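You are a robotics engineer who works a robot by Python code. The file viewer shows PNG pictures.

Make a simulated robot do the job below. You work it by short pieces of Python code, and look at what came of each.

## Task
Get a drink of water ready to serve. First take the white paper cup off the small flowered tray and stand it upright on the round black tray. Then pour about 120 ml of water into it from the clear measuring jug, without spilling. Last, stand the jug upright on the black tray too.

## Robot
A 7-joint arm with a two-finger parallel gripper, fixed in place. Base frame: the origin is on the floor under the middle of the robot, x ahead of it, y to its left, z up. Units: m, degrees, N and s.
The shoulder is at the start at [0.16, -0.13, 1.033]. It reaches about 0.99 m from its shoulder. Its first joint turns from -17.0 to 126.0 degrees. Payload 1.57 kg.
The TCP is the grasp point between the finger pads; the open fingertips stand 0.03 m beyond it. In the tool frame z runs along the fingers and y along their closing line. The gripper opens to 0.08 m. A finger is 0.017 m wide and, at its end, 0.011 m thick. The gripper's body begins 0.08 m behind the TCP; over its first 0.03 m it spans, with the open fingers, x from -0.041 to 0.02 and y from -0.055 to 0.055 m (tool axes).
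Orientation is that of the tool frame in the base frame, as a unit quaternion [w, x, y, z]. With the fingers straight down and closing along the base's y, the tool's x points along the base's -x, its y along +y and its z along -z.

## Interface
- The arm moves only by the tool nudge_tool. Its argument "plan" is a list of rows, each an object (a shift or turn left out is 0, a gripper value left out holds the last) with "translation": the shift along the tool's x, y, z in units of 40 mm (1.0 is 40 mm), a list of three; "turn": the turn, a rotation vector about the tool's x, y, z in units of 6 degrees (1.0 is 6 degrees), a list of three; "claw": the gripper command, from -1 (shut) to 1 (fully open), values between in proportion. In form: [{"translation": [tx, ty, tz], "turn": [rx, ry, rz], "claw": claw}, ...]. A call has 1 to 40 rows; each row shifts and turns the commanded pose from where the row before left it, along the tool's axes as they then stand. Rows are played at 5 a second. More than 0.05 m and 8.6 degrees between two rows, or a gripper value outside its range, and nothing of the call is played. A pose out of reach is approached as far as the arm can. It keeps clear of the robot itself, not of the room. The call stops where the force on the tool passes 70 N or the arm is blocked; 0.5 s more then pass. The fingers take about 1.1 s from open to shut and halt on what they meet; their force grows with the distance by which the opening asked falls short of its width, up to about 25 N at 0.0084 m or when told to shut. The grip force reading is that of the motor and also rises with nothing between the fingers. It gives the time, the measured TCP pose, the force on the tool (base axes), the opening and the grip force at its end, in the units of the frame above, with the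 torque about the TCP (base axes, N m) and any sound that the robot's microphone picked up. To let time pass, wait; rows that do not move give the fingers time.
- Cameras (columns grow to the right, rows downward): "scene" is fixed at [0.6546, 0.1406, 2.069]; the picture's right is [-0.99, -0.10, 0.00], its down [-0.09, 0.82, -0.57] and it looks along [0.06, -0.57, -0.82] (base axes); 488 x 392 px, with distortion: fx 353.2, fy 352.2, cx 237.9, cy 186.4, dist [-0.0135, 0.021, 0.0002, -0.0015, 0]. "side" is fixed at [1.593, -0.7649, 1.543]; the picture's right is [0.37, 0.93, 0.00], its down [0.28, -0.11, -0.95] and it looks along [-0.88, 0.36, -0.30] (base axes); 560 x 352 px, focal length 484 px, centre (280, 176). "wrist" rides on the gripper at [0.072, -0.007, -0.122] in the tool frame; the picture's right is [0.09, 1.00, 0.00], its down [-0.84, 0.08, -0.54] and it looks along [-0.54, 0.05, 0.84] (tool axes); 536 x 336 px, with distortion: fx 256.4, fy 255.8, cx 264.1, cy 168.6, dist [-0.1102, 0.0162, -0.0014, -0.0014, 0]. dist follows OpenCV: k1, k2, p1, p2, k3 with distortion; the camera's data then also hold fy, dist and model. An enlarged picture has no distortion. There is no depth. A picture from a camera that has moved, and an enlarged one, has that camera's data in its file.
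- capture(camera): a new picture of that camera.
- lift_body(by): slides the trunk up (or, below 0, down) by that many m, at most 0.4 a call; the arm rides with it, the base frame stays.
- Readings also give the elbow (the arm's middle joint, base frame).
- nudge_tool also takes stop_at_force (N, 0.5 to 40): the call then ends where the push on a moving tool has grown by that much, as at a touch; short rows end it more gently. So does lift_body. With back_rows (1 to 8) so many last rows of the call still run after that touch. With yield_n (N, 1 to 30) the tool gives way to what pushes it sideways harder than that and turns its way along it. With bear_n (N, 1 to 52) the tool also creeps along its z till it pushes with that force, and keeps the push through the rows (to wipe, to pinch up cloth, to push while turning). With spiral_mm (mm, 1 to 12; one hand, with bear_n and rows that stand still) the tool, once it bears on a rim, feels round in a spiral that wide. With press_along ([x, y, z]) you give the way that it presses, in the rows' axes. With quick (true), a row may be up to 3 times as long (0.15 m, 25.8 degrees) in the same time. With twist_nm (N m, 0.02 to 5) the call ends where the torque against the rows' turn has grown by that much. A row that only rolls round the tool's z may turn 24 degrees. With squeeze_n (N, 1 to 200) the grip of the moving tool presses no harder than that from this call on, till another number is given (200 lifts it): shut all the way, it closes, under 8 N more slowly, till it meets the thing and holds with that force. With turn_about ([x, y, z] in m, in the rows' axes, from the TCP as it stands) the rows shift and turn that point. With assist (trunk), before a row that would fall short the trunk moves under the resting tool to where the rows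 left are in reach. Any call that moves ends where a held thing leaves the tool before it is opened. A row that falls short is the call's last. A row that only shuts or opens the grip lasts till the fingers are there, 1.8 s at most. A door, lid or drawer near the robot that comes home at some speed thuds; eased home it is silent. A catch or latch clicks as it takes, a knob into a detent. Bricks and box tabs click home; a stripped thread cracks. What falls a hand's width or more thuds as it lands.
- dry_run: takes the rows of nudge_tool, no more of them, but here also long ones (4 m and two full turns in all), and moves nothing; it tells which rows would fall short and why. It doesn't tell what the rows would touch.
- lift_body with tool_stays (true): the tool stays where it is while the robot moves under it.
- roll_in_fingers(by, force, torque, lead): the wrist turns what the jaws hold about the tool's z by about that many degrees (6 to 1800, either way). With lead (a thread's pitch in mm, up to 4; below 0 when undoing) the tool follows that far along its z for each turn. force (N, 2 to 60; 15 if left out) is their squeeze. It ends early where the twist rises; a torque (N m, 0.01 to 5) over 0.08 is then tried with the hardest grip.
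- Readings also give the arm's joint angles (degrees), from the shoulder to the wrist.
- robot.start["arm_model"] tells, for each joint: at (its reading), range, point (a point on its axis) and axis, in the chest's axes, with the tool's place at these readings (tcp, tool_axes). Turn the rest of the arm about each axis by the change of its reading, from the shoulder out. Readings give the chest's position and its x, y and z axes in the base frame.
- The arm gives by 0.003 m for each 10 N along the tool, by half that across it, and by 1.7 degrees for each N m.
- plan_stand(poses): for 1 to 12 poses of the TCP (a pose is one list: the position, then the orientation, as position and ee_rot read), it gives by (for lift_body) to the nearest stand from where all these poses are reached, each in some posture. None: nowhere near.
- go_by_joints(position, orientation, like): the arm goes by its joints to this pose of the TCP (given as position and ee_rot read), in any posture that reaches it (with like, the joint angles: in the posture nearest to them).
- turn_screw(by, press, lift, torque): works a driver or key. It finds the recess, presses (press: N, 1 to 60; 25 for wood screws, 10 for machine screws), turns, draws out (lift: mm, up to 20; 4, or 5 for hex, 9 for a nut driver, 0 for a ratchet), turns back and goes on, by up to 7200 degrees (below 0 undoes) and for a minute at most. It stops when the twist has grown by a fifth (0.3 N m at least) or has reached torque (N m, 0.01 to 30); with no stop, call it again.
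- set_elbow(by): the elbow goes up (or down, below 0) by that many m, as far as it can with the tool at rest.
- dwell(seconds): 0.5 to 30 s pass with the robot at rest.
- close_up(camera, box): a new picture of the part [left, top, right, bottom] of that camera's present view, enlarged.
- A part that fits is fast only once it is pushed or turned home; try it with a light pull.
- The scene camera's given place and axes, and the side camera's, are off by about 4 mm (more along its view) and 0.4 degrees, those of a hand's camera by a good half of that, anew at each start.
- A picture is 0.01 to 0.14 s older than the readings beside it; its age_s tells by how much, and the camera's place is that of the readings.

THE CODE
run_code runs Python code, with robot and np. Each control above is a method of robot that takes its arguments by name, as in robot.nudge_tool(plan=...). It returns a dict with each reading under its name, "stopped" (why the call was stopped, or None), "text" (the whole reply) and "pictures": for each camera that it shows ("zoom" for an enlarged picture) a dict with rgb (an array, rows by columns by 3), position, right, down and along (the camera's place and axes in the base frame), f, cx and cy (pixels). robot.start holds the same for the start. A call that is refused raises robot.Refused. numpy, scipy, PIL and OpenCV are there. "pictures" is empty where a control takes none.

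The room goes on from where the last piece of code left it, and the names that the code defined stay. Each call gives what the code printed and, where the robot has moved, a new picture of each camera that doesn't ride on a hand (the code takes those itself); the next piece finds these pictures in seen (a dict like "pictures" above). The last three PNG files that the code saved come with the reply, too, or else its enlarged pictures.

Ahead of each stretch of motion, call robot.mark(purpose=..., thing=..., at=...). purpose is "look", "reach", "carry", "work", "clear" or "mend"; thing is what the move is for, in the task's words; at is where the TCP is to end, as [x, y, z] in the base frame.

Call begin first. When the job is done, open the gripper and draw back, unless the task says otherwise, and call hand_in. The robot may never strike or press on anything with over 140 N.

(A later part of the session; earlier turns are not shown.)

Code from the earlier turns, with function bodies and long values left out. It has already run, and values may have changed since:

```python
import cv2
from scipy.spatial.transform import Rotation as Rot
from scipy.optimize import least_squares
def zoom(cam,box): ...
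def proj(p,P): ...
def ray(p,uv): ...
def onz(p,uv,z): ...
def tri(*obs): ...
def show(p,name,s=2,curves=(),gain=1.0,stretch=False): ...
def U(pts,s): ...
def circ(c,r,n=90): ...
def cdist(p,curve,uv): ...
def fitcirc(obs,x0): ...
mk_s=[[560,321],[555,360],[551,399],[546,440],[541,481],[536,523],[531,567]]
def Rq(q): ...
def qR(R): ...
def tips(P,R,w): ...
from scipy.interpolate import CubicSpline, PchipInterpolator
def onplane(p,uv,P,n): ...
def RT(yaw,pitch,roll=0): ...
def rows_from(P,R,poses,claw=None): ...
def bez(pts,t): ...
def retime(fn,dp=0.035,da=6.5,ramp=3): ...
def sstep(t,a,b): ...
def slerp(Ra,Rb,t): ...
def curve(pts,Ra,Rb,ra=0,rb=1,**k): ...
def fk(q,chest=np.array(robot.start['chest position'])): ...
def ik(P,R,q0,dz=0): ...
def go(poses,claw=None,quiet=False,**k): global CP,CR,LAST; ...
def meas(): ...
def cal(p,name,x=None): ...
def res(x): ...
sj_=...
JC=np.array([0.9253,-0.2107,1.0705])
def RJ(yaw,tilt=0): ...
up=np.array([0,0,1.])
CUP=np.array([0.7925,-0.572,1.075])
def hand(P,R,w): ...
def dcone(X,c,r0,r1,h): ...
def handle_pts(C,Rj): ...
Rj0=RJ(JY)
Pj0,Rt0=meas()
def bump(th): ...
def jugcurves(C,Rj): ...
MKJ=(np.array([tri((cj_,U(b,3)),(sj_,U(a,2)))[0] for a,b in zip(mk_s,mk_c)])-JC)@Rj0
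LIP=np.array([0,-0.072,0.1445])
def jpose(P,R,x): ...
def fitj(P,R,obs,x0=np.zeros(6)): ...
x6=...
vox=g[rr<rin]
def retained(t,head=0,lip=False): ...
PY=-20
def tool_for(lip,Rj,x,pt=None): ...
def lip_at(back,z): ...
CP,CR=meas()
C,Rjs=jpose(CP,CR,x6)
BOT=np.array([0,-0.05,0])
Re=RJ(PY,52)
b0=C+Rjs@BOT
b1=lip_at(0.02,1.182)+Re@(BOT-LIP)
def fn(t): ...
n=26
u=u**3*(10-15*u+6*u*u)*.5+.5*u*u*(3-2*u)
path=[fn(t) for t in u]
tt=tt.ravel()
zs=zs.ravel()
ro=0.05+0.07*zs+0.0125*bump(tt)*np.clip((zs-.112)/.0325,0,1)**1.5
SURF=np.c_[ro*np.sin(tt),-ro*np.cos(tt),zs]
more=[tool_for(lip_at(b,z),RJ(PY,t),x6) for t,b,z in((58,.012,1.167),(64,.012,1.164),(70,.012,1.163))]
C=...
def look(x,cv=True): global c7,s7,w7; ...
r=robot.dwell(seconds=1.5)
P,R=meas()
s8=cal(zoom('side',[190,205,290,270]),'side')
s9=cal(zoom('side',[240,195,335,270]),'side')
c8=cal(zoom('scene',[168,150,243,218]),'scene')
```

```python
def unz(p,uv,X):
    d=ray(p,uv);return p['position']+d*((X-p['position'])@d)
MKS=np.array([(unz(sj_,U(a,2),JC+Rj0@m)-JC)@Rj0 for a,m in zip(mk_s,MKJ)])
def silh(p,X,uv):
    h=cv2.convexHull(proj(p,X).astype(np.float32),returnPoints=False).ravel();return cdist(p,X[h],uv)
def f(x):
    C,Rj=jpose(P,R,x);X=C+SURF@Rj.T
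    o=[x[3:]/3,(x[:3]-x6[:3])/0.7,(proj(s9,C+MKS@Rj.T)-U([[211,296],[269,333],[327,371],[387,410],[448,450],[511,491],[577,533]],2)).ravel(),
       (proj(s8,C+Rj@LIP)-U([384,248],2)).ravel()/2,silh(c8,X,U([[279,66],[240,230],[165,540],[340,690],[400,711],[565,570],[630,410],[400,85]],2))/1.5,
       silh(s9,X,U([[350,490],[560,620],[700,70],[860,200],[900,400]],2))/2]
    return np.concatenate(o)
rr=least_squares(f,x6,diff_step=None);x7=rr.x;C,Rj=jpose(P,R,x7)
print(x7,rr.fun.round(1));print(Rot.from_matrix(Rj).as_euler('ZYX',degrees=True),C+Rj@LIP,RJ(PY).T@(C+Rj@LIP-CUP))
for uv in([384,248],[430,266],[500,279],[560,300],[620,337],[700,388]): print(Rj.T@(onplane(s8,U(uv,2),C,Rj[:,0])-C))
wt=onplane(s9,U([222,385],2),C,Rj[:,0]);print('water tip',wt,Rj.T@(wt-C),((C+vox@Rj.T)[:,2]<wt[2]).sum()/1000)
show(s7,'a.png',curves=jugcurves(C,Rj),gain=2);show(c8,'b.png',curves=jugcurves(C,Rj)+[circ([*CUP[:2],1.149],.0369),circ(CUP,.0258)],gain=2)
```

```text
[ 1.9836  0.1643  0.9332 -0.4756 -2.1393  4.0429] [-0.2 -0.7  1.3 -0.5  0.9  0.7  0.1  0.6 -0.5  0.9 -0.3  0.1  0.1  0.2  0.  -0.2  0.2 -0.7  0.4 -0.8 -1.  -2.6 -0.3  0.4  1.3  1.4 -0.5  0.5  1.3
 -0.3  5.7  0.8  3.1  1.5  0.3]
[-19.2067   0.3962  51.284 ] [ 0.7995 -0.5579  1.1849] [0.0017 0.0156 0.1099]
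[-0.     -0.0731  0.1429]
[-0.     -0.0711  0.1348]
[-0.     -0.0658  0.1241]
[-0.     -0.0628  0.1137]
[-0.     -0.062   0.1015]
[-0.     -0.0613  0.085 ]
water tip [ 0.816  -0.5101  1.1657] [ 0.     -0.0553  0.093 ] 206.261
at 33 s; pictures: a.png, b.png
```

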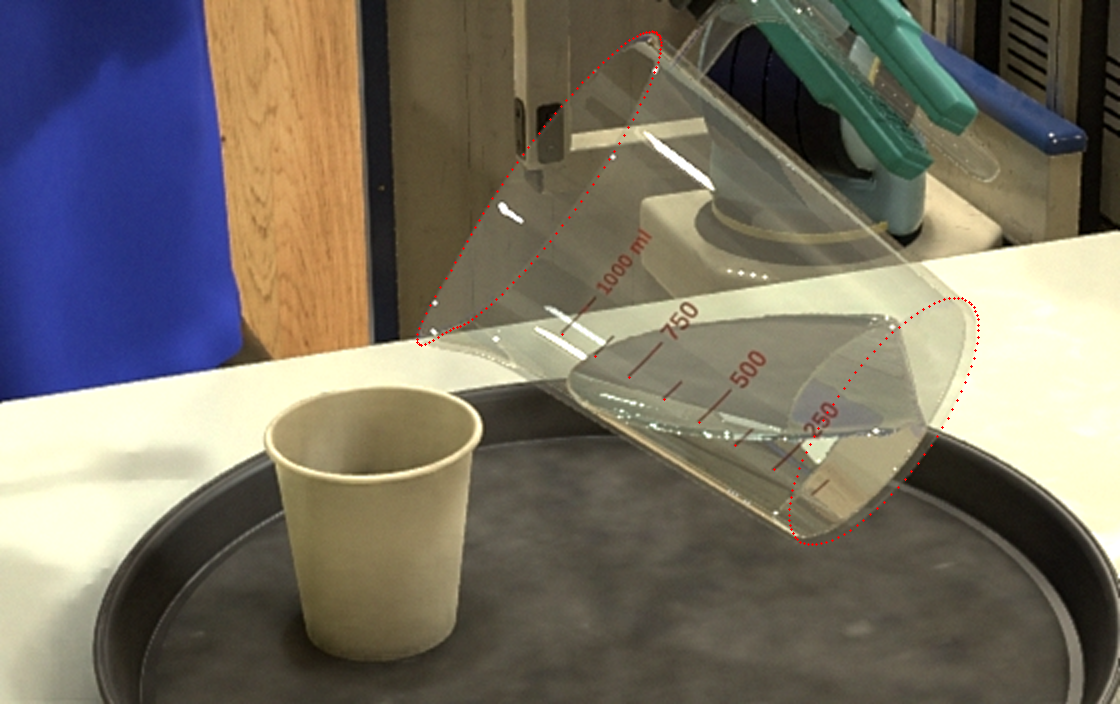

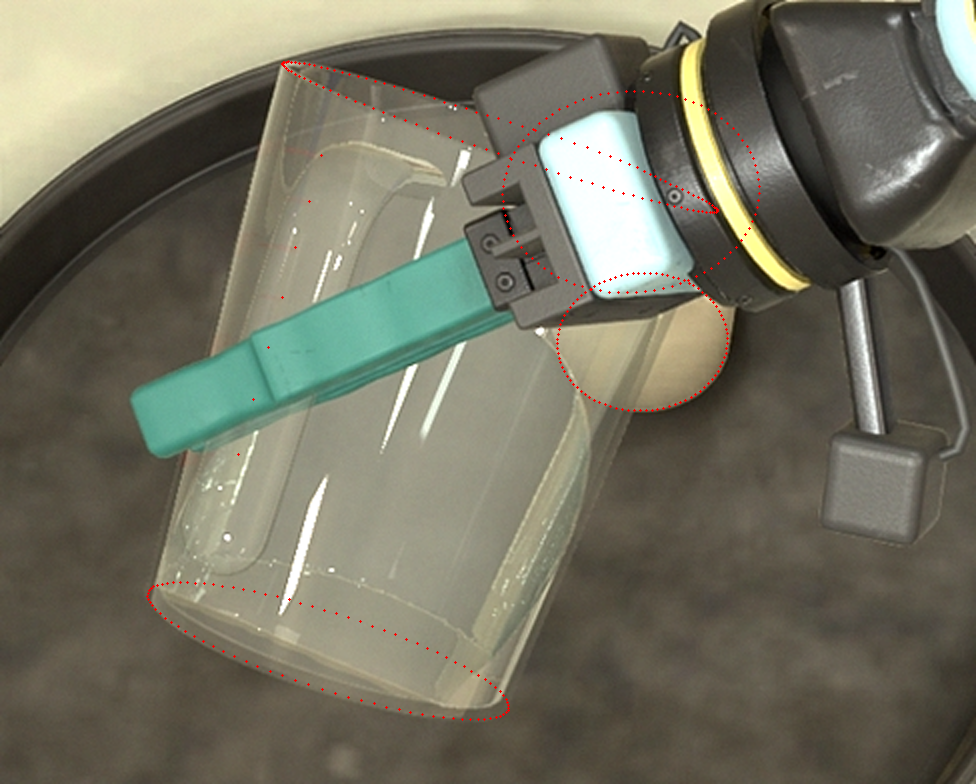

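```python
CP,CR=meas();C,Rjs=jpose(CP,CR,x7);l0=C+Rjs@LIP;l1=lip_at(0.011,1.165)
e0=Rot.from_matrix(Rjs).as_euler('ZYX',degrees=True)
ks=np.arange(1,33);tl=PchipInterpolator([-1,0,4,9,28,32,33],[e0[2],e0[2],54.5,58.0,64.8,65.5,65.5])(ks)
path=[]
for k,t in zip(ks,tl):
    s=sstep(k,0,9)
    path.append(tool_for(l0+(l1-l0)*s,Rot.from_euler('ZYX',[e0[0]+(PY-e0[0])*s,e0[1]*(1-s),t],degrees=True).as_matrix(),x7))
robot.mark(purpose='work',thing='clear measuring jug',at=path[-1][0].tolist())
r=go(path)
def cupvol(z):
    h=z-1.0805;r1=0.026+0.1168*h;return np.pi*h*(0.026**2+0.026*r1+r1*r1)/3*1e6
def cuplevel(z): return circ([*CUP[:2],z],0.026+0.1168*(z-1.0805))
s8=cal(zoom('side',[190,210,290,275]),'side');show(s8,'a.png',gain=2)
r=robot.dwell(seconds=1.5);LAST=r;print(r['text'])
P,R=meas();C,Rj=jpose(P,R,x7);print('pred',Rot.from_matrix(Rj).as_euler('ZYX',degrees=True).round(2),C+Rj@LIP)
s8=cal(zoom('side',[180,215,270,272]),'side');show(s8,'b.png',gain=2)
s7=cal(zoom('side',[170,165,330,295]),'side');show(s7,'c.png',curves=jugcurves(C,Rj),gain=2)
```

```text
time: 39.4
position: [0.8421, -0.4403, 1.2923]
ee_rot: [0.42, 0.352, 0.733, 0.405]
force: [-0.3, -0.2, -3.5]
wrist_torque: [0.07, -0.02, -0.01]
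grip_width: 0.01
grasp_force: 25.3
joint angles: [59.2, 37.3, 40.9, 61.5, 41.4, 45.1, -2.9]
elbow: [0.3194, -0.3466, 1.3372]
joints allow a turn about the tool's z of: [180.0, -210.0]
trunk travel left (down, up): [-0.608, 0.182]
chest position: [0.1612, -0.0008, 1.0319]
chest axes: [[1.0, 0.0, -0.0006], [0.0, 1.0, 0.0004], [0.0006, -0.0004, 1.0]]
err mm [-1.0788 -1.4952  2.5256] deg [-0.2   0.07  0.22] stopped None
time: 41.6
position: [0.8422, -0.4401, 1.2923]
ee_rot: [0.42, 0.352, 0.733, 0.405]
force: [0.4, 0.8, -3.8]
mean force: [0.14, -0.08, -3.73]
wrist_torque: [0.07, -0.02, 0.0]
grip_width: 0.01
grasp_force: 24.4
joint angles: [59.2, 37.3, 40.9, 61.5, 41.4, 45.1, -2.9]
elbow: [0.3194, -0.3466, 1.3372]
trunk travel left (down, up): [-0.608, 0.182]
chest position: [0.1613, -0.0008, 1.0319]
chest axes: [[1.0, 0.0, -0.0006], [0.0, 1.0, 0.0004], [0.0006, -0.0004, 1.0]]
pred [-19.78  -0.    65.29] [ 0.7956 -0.5636  1.168 ]
at 43 s; pictures: scene, side, a.png, b.png, c.png
```

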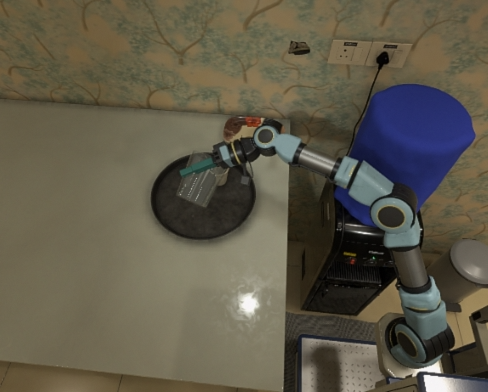

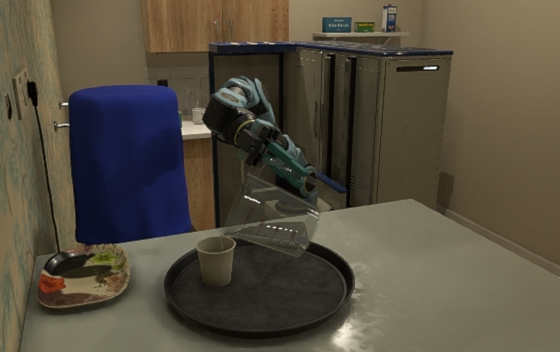

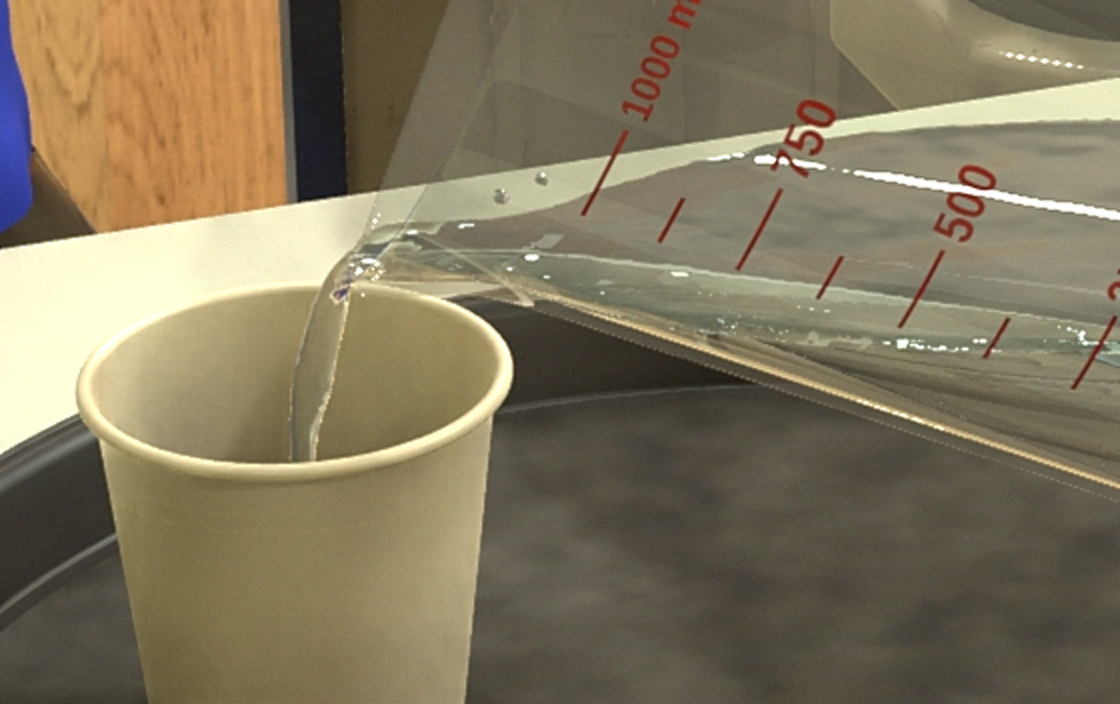

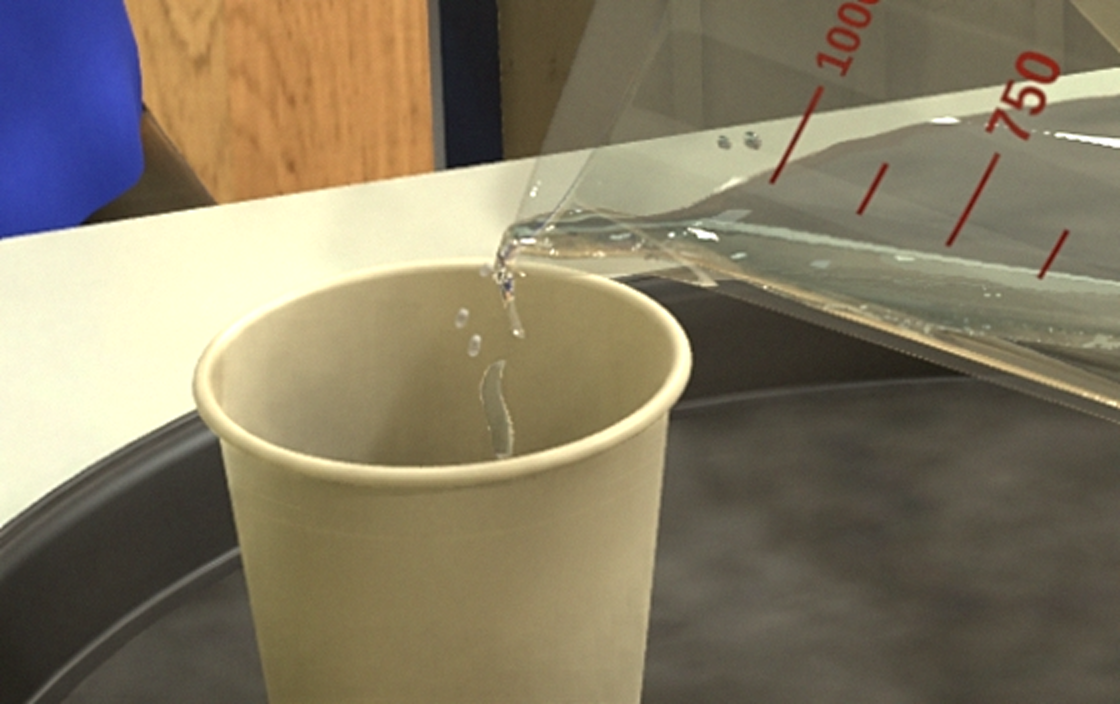

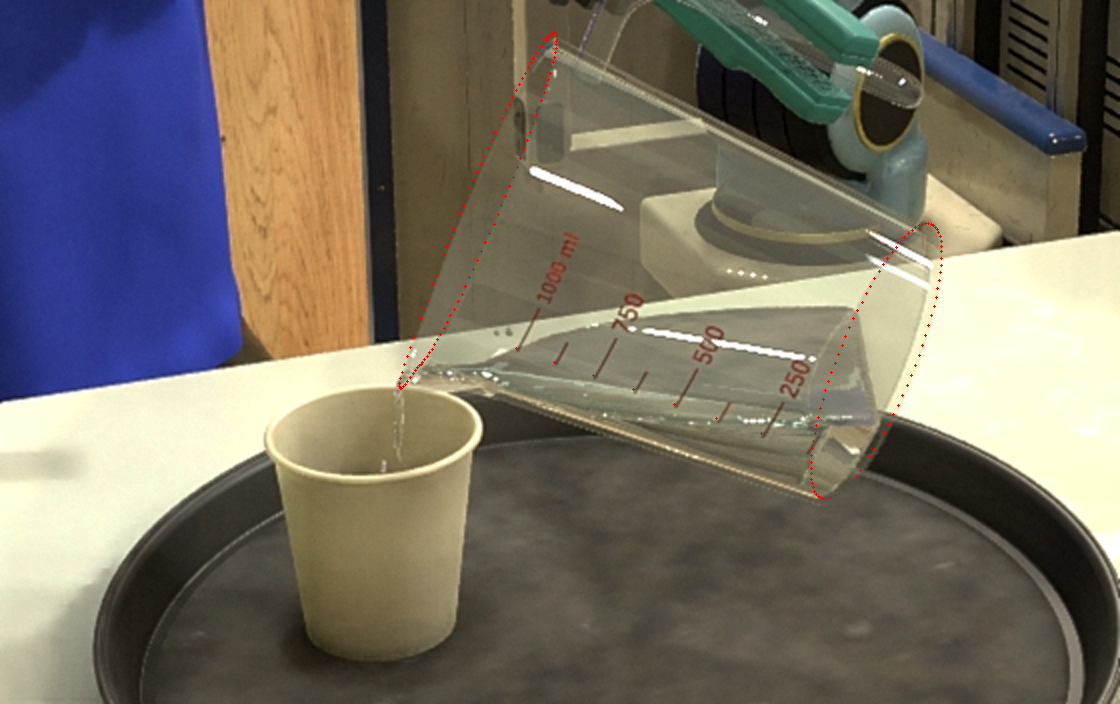

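```python
r=robot.dwell(seconds=2);LAST=r;print(r['time'],r['mean force'])
P,R=meas();C,Rj=jpose(P,R,x7)
ri=0.0476+0.072*zs+0.0125*bump(tt)*np.clip((zs-.112)/.0325,0,1)**1.5
def waterline(C,Rj,ml):
    z=np.sort((C+vox@Rj.T)[:,2])[int(ml*1000)]
    out=[]
    zl=np.linspace(0.0031,.1445,600)
    for a in np.linspace(-np.pi,np.pi,160):
        r_=0.0476+0.072*zl+0.0125*bump(np.array(a))*np.clip((zl-.112)/.0325,0,1)**1.5
        X=C+np.c_[r_*np.sin(a),-r_*np.cos(a),zl]@Rj.T;i=np.where(np.diff(np.sign(X[:,2]-z))!=0)[0]
        if len(i): out.append(X[i[0]])
    return np.array(out)
s10=cal(zoom('side',[220,200,325,268]),'side');show(s10,'a.png',curves=[waterline(C,Rj,200)],gain=2)
c10=cal(zoom('scene',[188,146,248,196]),'scene');show(c10,'b.png',gain=1.8)
C7,R7=jpose(np.array([0.854,-0.4095,1.2735]),Rq([0.422,0.315,0.793,0.305]),x7)
show(s9,'c.png',curves=[waterline(C7,R7,245)],gain=2)
```

```text
48.0 [-0.09, 0.04, -3.4]
at 49 s; pictures: scene, side, a.png, b.png, c.png
```

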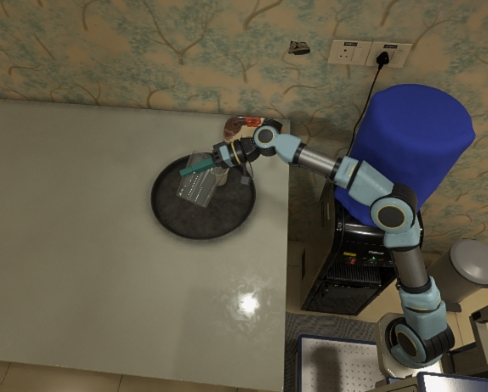

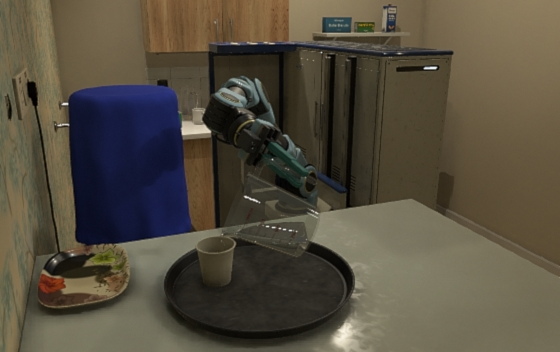

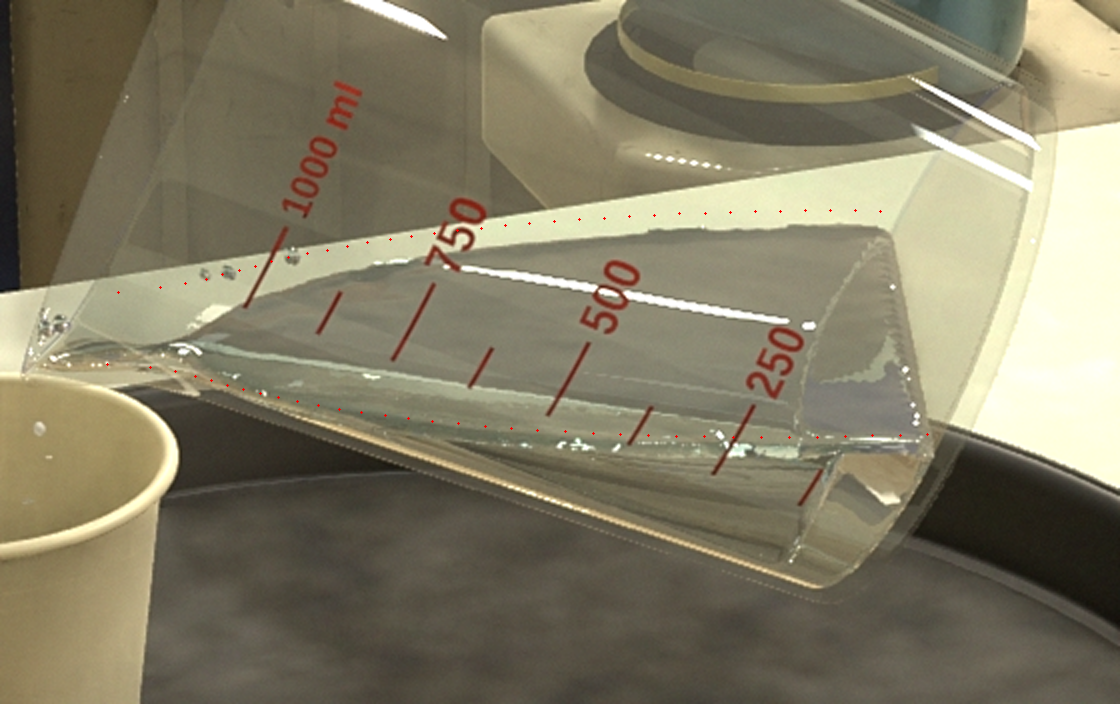

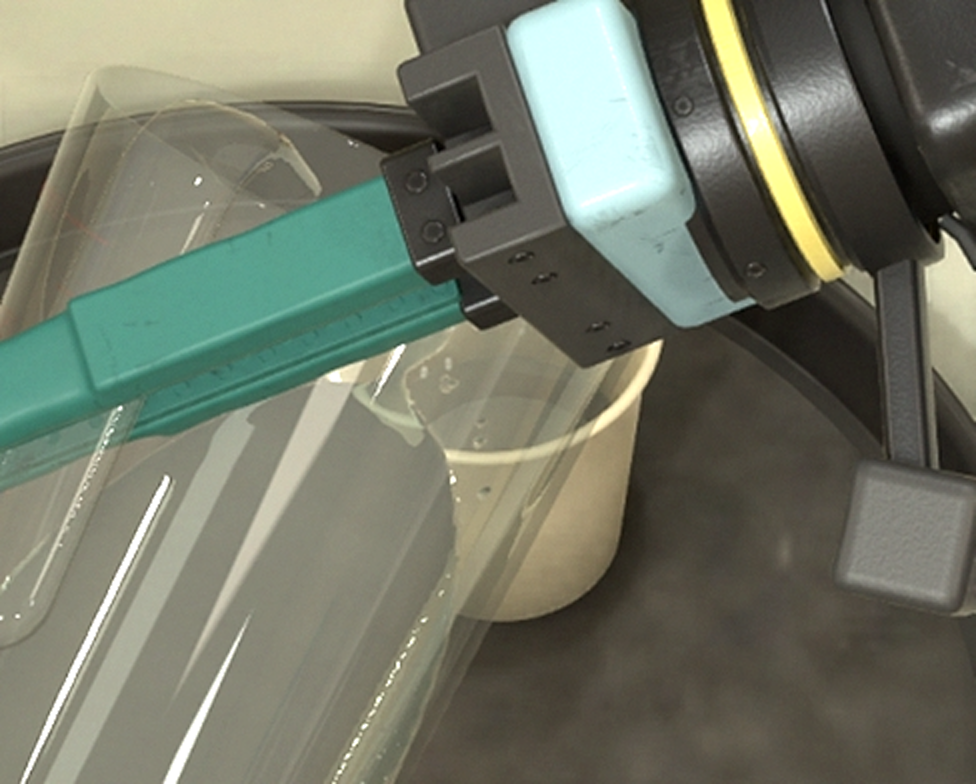

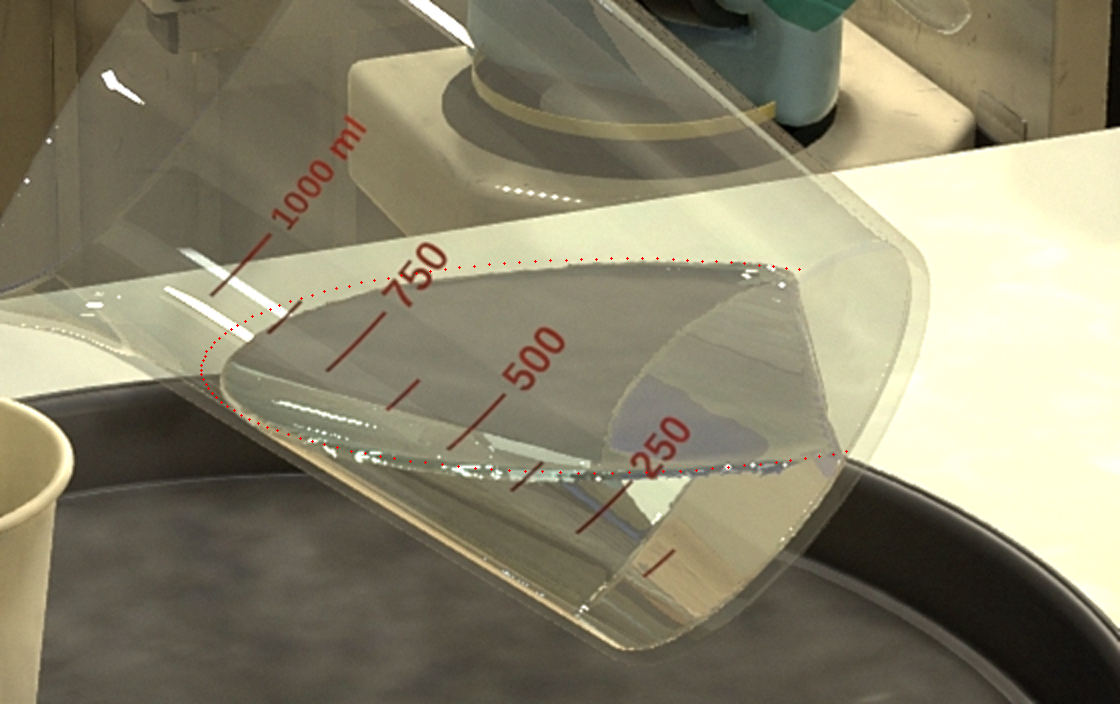

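```python
def tilt_to(t1,n,back=0.010,z=1.165):
    C,Rjs=jpose(CP,CR,x7);l0=C+Rjs@LIP;l1=lip_at(back,z);t0=Rot.from_matrix(Rjs).as_euler('ZYX',degrees=True)[2]
    path=[tool_for(l0+(l1-l0)*sstep(k,0,n),RJ(PY,t0+(t1-t0)*sstep(k,0,n)),x7) for k in range(1,n+1)]
    robot.mark(purpose='work',thing='clear measuring jug',at=path[-1][0].tolist())
    return go(path,quiet=True)
r=tilt_to(69.3,12,z=1.163)
s8=cal(zoom('side',[190,210,290,275]),'side');show(s8,'a.png',gain=2)
r=robot.dwell(seconds=2.5);print(r['time'],r['mean force'])
r=robot.dwell(seconds=2);LAST=r;print(r['time'],r['mean force'])
P,R=meas();C,Rj=jpose(P,R,x7);print('pred',Rot.from_matrix(Rj).as_euler('ZYX',degrees=True).round(2),C+Rj@LIP)
s11=cal(zoom('side',[180,215,270,272]),'side');show(s11,'b.png',gain=2)
c11=cal(zoom('scene',[188,146,248,196]),'scene');show(c11,'c.png',gain=1.8)
s12=cal(zoom('side',[220,200,325,268]),'side')
```

```text
err mm [-1.3097 -1.9132  1.1852] deg [-0.29 -0.11  0.2 ] stopped None
55.0 [0.12, -0.01, -3.08]
57.0 [0.03, -0.02, -3.18]
pred [-19.8   -0.2   69.07] [ 0.7954 -0.5652  1.1647]
at 59 s; pictures: scene, side, a.png, b.png, c.png
```

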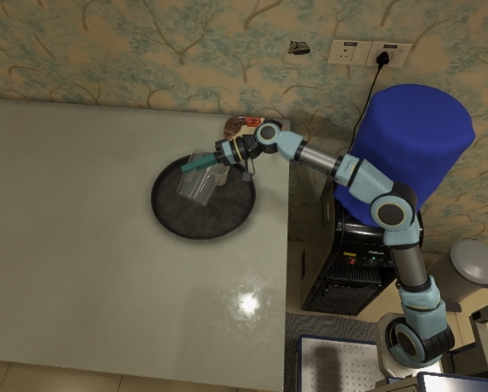

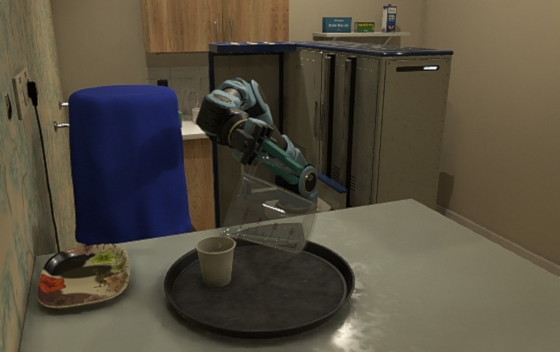

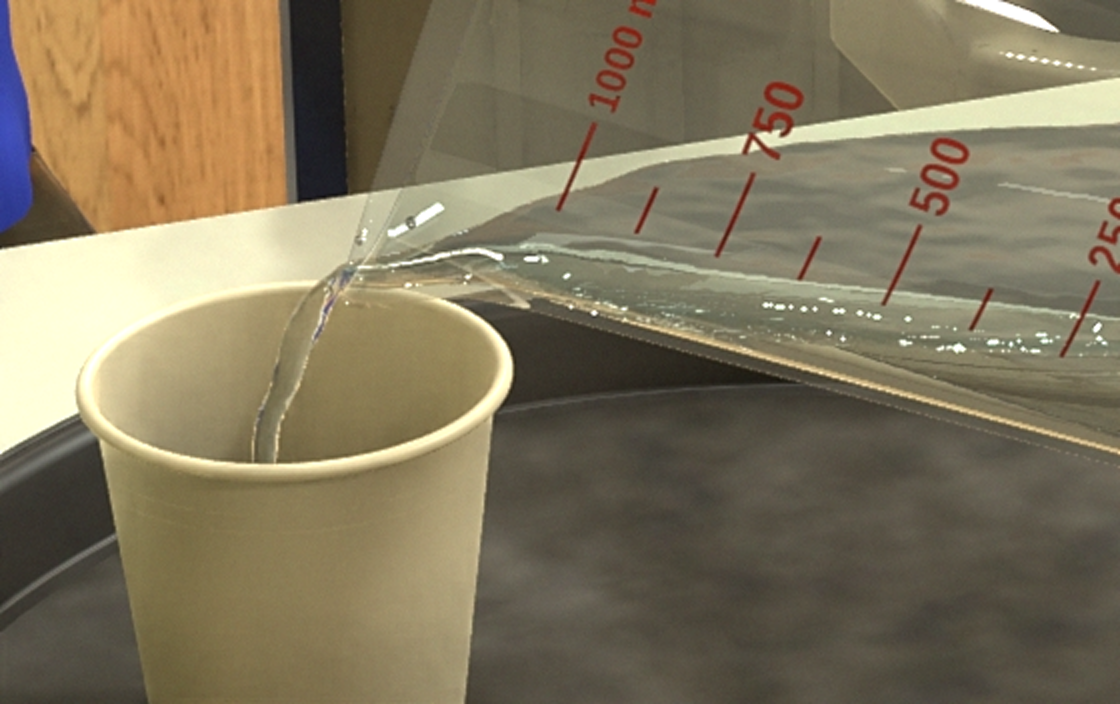

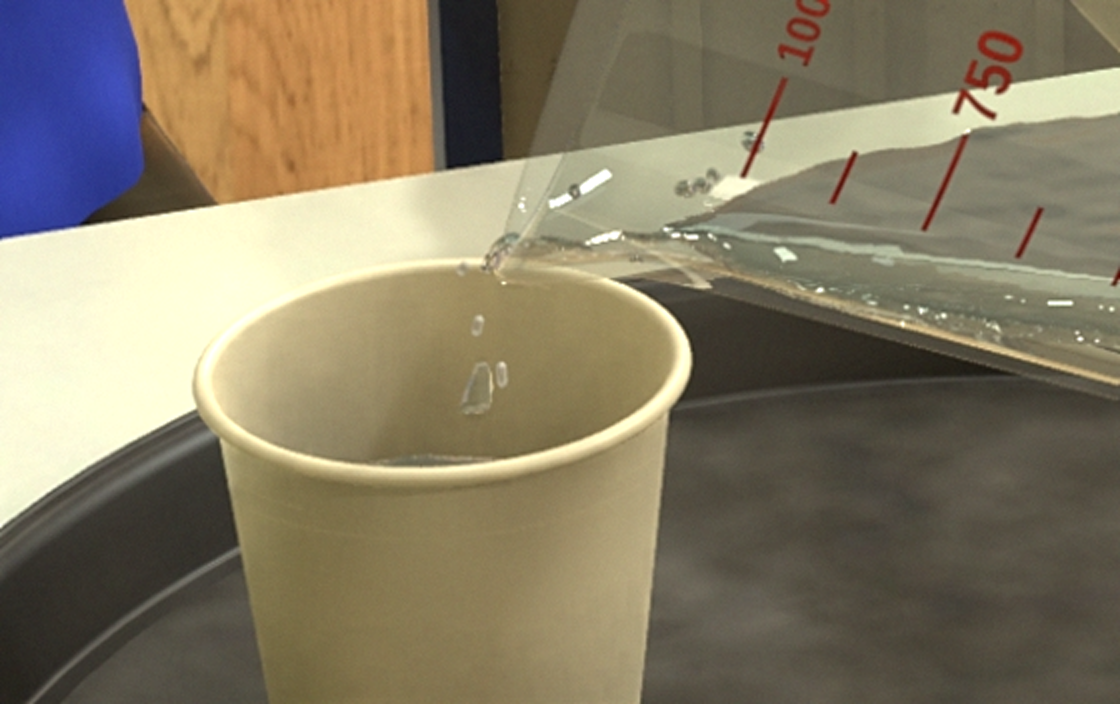

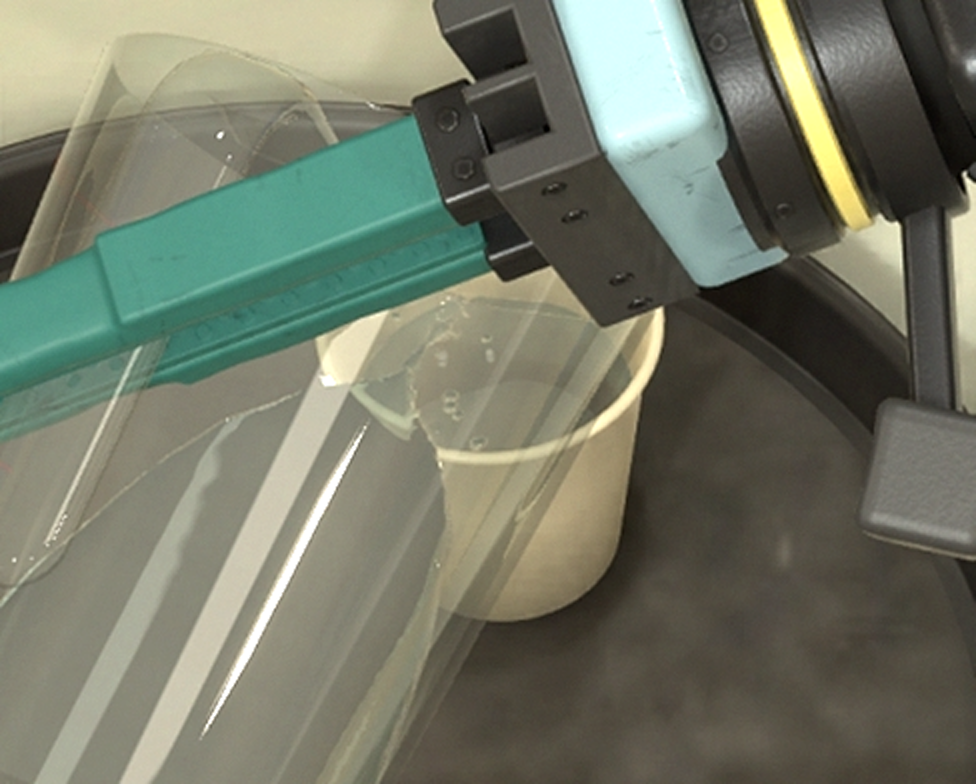

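```python
def level(p,uvs):
    r=least_squares(lambda z:cdist(p,cuplevel(z[0]),U(uvs,2)),[1.12],x_scale=.001);return round(r.x[0],4),round(cupvol(r.x[0]),1),r.fun.round(1)
print(level(s11,[[380,460],[440,454],[490,457]]),level(c11,[[400,328],[490,297],[560,307],[625,360]]))
r=robot.dwell(seconds=2);LAST=r;print(r['time'],r['mean force'])
s11=cal(zoom('side',[180,215,270,272]),'side');show(s11,'b.png',gain=2,curves=[cuplevel(1.1267)])
c11=cal(zoom('scene',[188,146,248,196]),'scene');show(c11,'c.png',gain=1.8,curves=[cuplevel(1.1267)])
s12=cal(zoom('side',[220,200,325,268]),'side');show(s12,'a.png',curves=[waterline(C,Rj,150)],gain=2)
```

```text
(np.float64(1.1191), np.float64(97.1), array([ 1.8,  0.2, -1.9])) (np.float64(1.1188), np.float64(96.2), array([-0.5, -0.4,  0.3,  1.1]))
64.0 [-0.29, -0.2, -2.65]
at 66 s; pictures: scene, side, b.png, c.png, a.png
```

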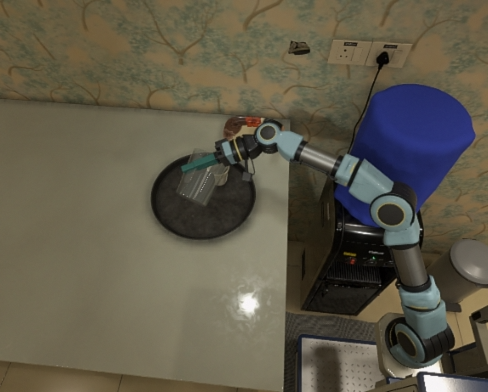

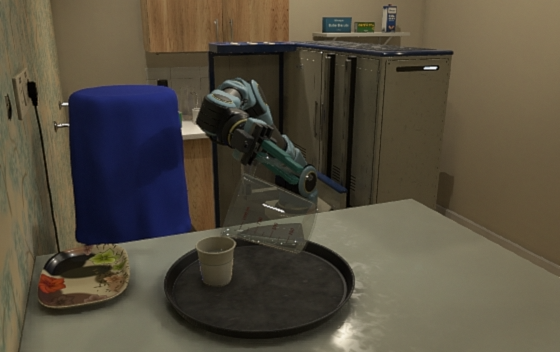

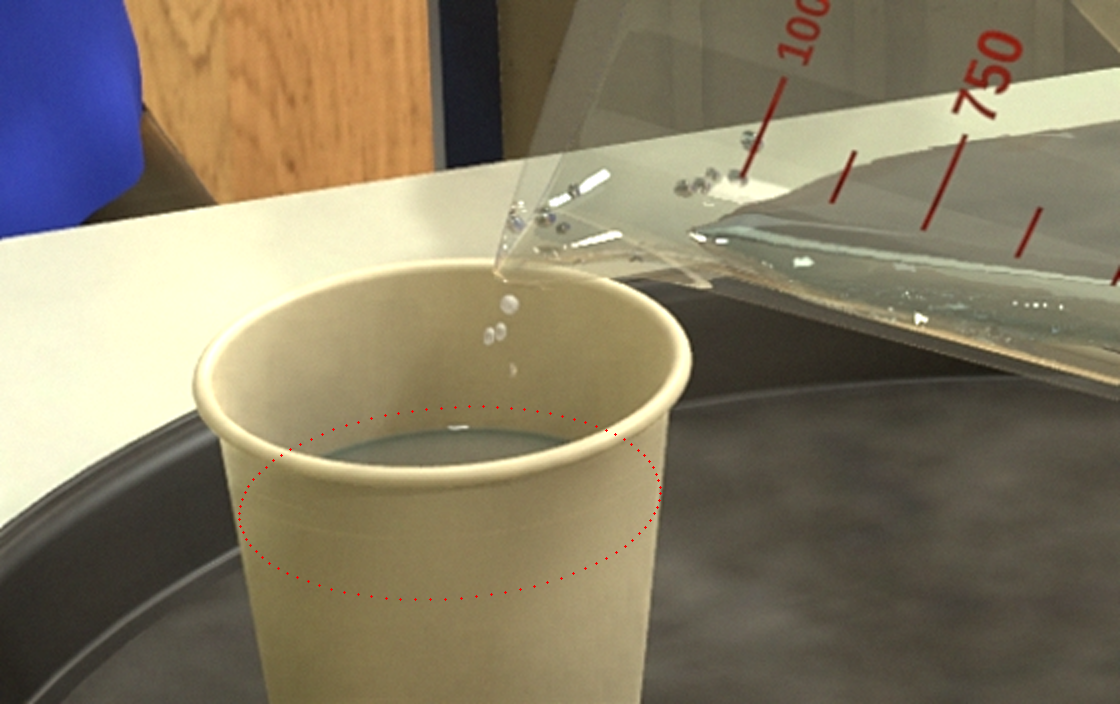

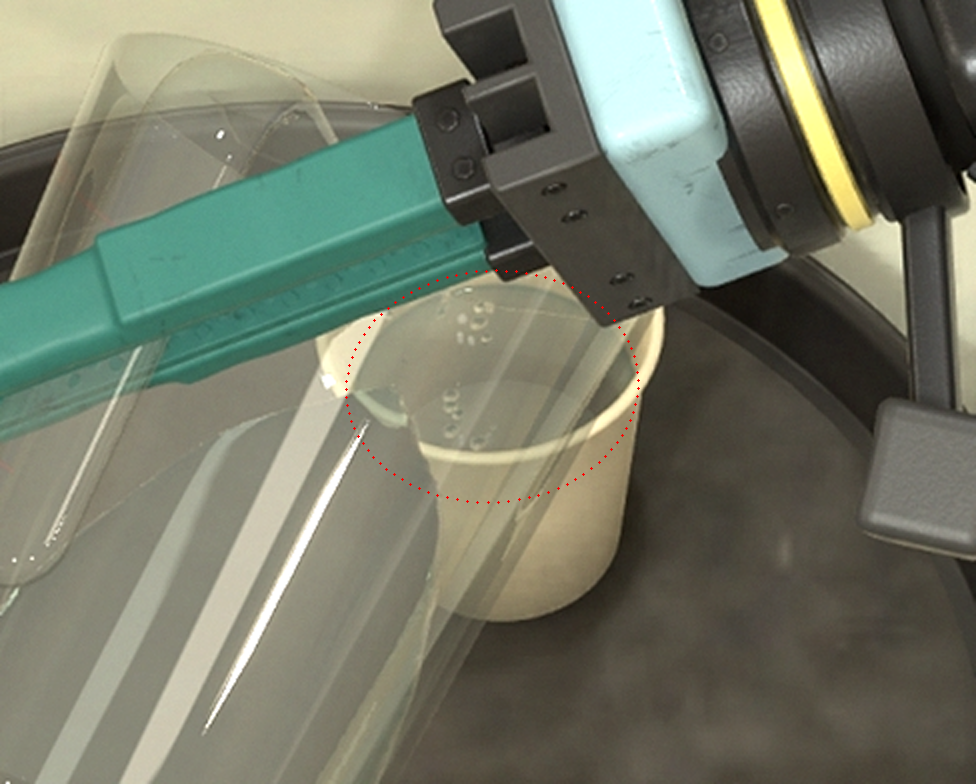

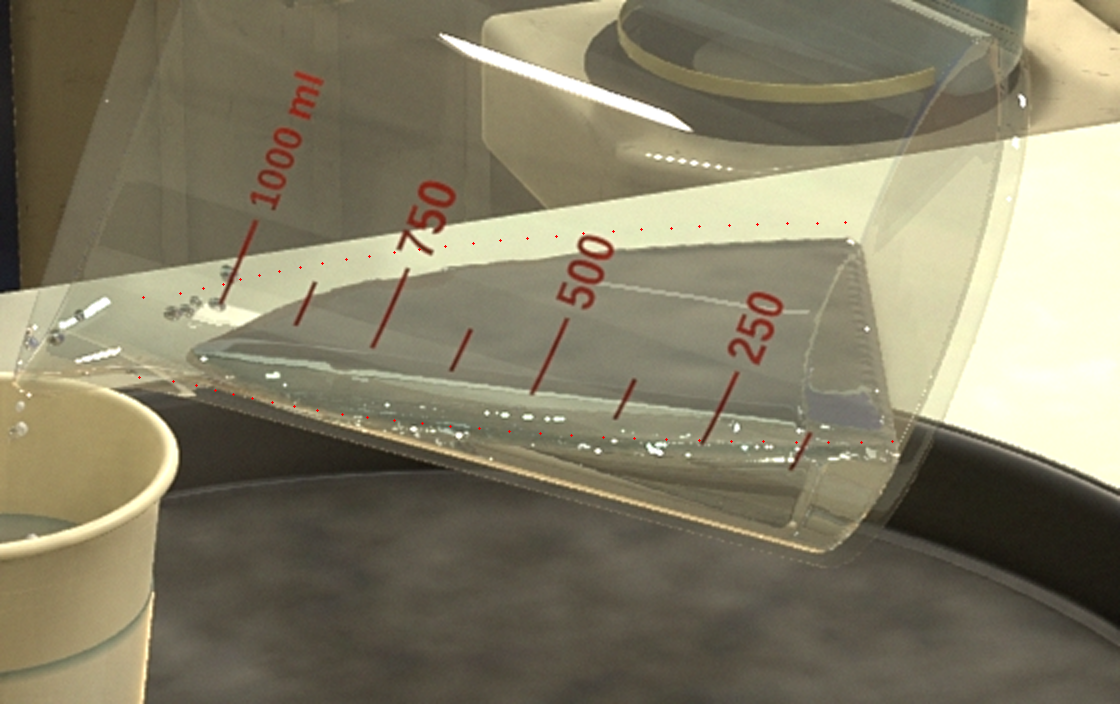

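```python
print(level(s11,[[340,448],[400,433],[470,428],[550,436]]),level(c11,[[400,315],[495,284],[560,293],[630,350]]))
r=robot.dwell(seconds=3);LAST=r;print(r['time'],r['mean force'])
s13=cal(zoom('side',[175,225,275,292]),'side');show(s13,'b.png',gain=2)
c13=cal(zoom('scene',[188,146,248,196]),'scene');show(c13,'c.png',gain=1.8)
s12=cal(zoom('side',[220,200,325,268]),'side');show(s12,'a.png',curves=[waterline(C,Rj,130)],gain=2)
```

```text
(np.float64(1.1232), np.float64(109.3), array([ 0.5,  0.5, -0.2, -0.8])) (np.float64(1.1229), np.float64(108.4), array([-1.2, -0.7,  0.7,  2.1]))
72.0 [-0.11, -0.06, -2.85]
at 72 s; pictures: scene, side, b.png, c.png, a.png
```

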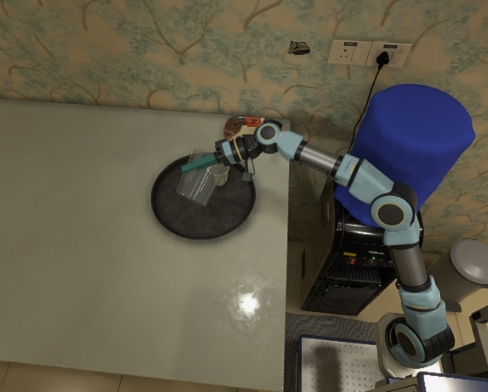

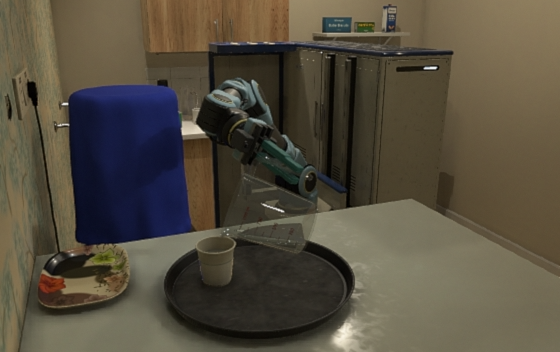

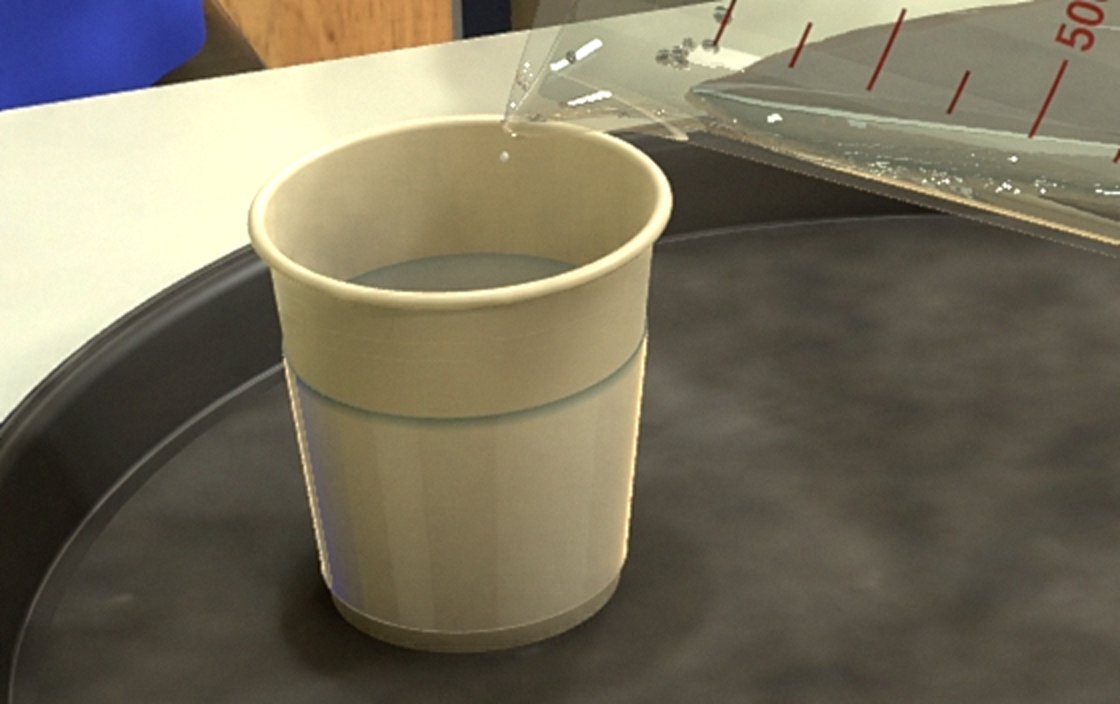

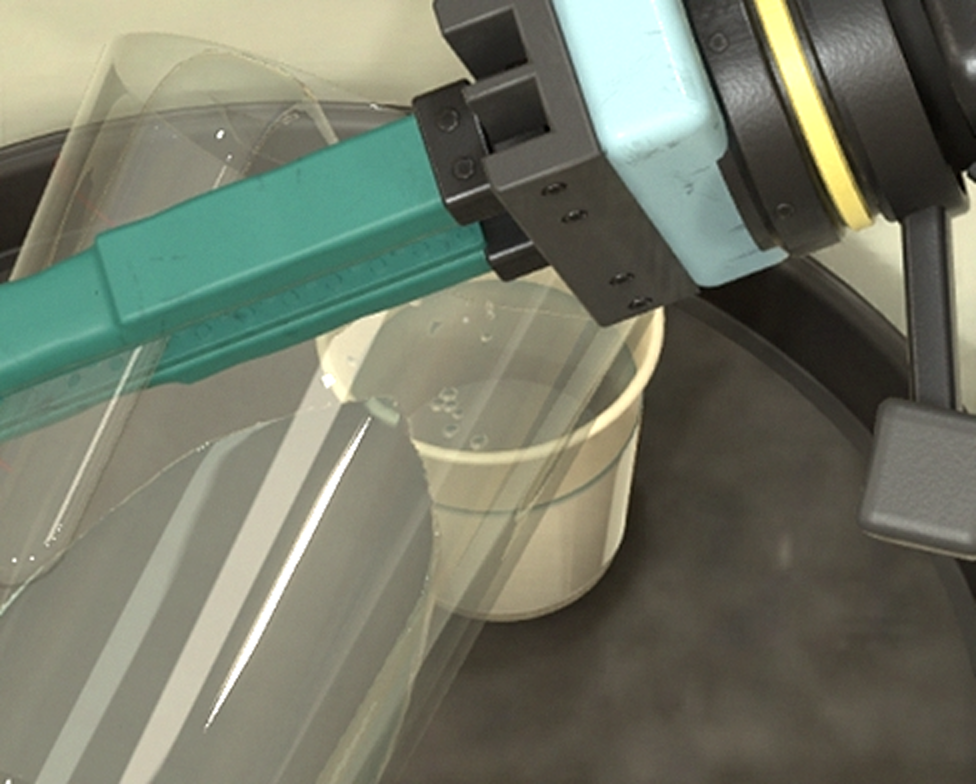

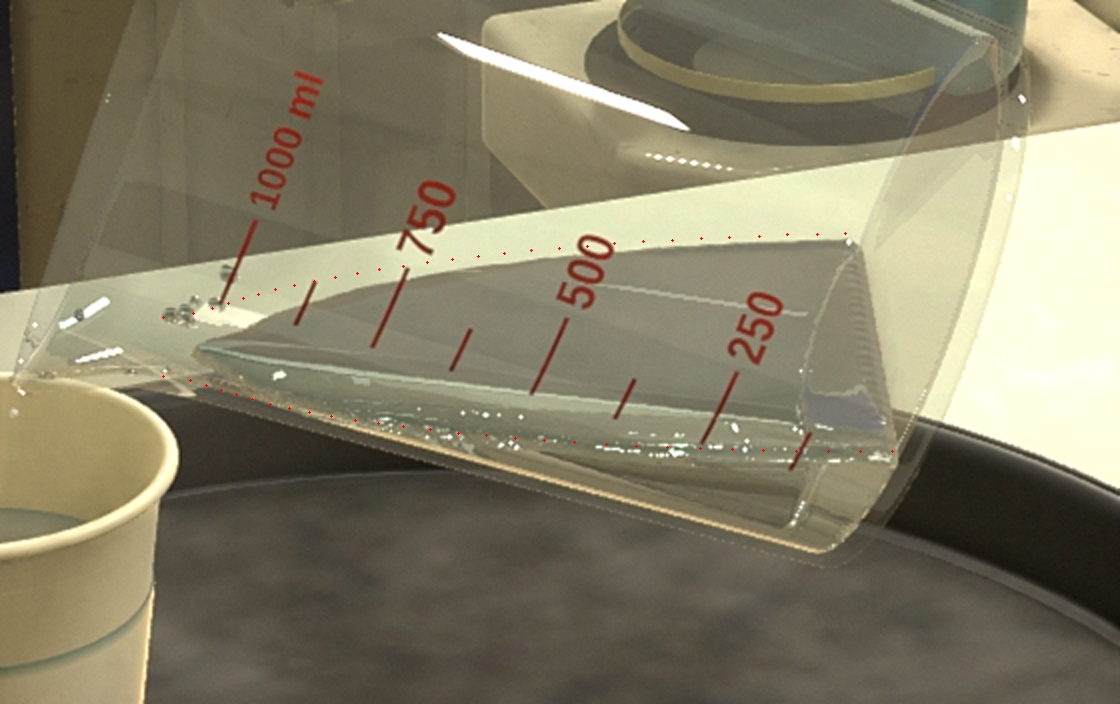

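```python
print(level(s13,[[360,275],[420,257],[480,252],[560,260]]),level(c13,[[400,312],[495,279],[560,288]]))
print(fitcirc([(s13,U([[360,275],[420,257],[480,252],[560,260],[330,399],[450,419],[560,402],[620,370]],2)),(c13,U([[400,312],[495,279],[560,288],[480,510],[590,483]],2))],[*CUP[:2],1.124,.031]))
r_=least_squares(lambda z:cdist(s13,circ([*CUP[:2],z[0]],.0265),U([[450,632],[370,618],[560,614]],2)),[1.08],x_scale=.001);print('floor',r_.x)
r_=least_squares(lambda z:cdist(s13,circ([*CUP[:2],z[0]],.0258),U([[455,653],[370,637],[560,634]],2)),[1.08],x_scale=.001);print('foot',r_.x)
s14=cal(zoom('side',[175,225,275,292]),'side');show(s14,'b.png',gain=2,curves=[cuplevel(1.1267)])
```

```text
(np.float64(1.1246), np.float64(113.3), array([-0.1,  0.5, -0. , -0.3])) (np.float64(1.124), np.float64(111.6), array([-1.5,  0.1,  1.4]))
(array([ 0.7914, -0.5721,  1.1236,  0.0317]), array([-0.1,  0.8,  0.4,  0.2,  0.3,  0. ,  0.7,  0.3, -0.6, -0.3, -0.1, -0.8, -0.3]))
floor [1.0796]
foot [1.0751]
at 72 s; pictures: b.png
```

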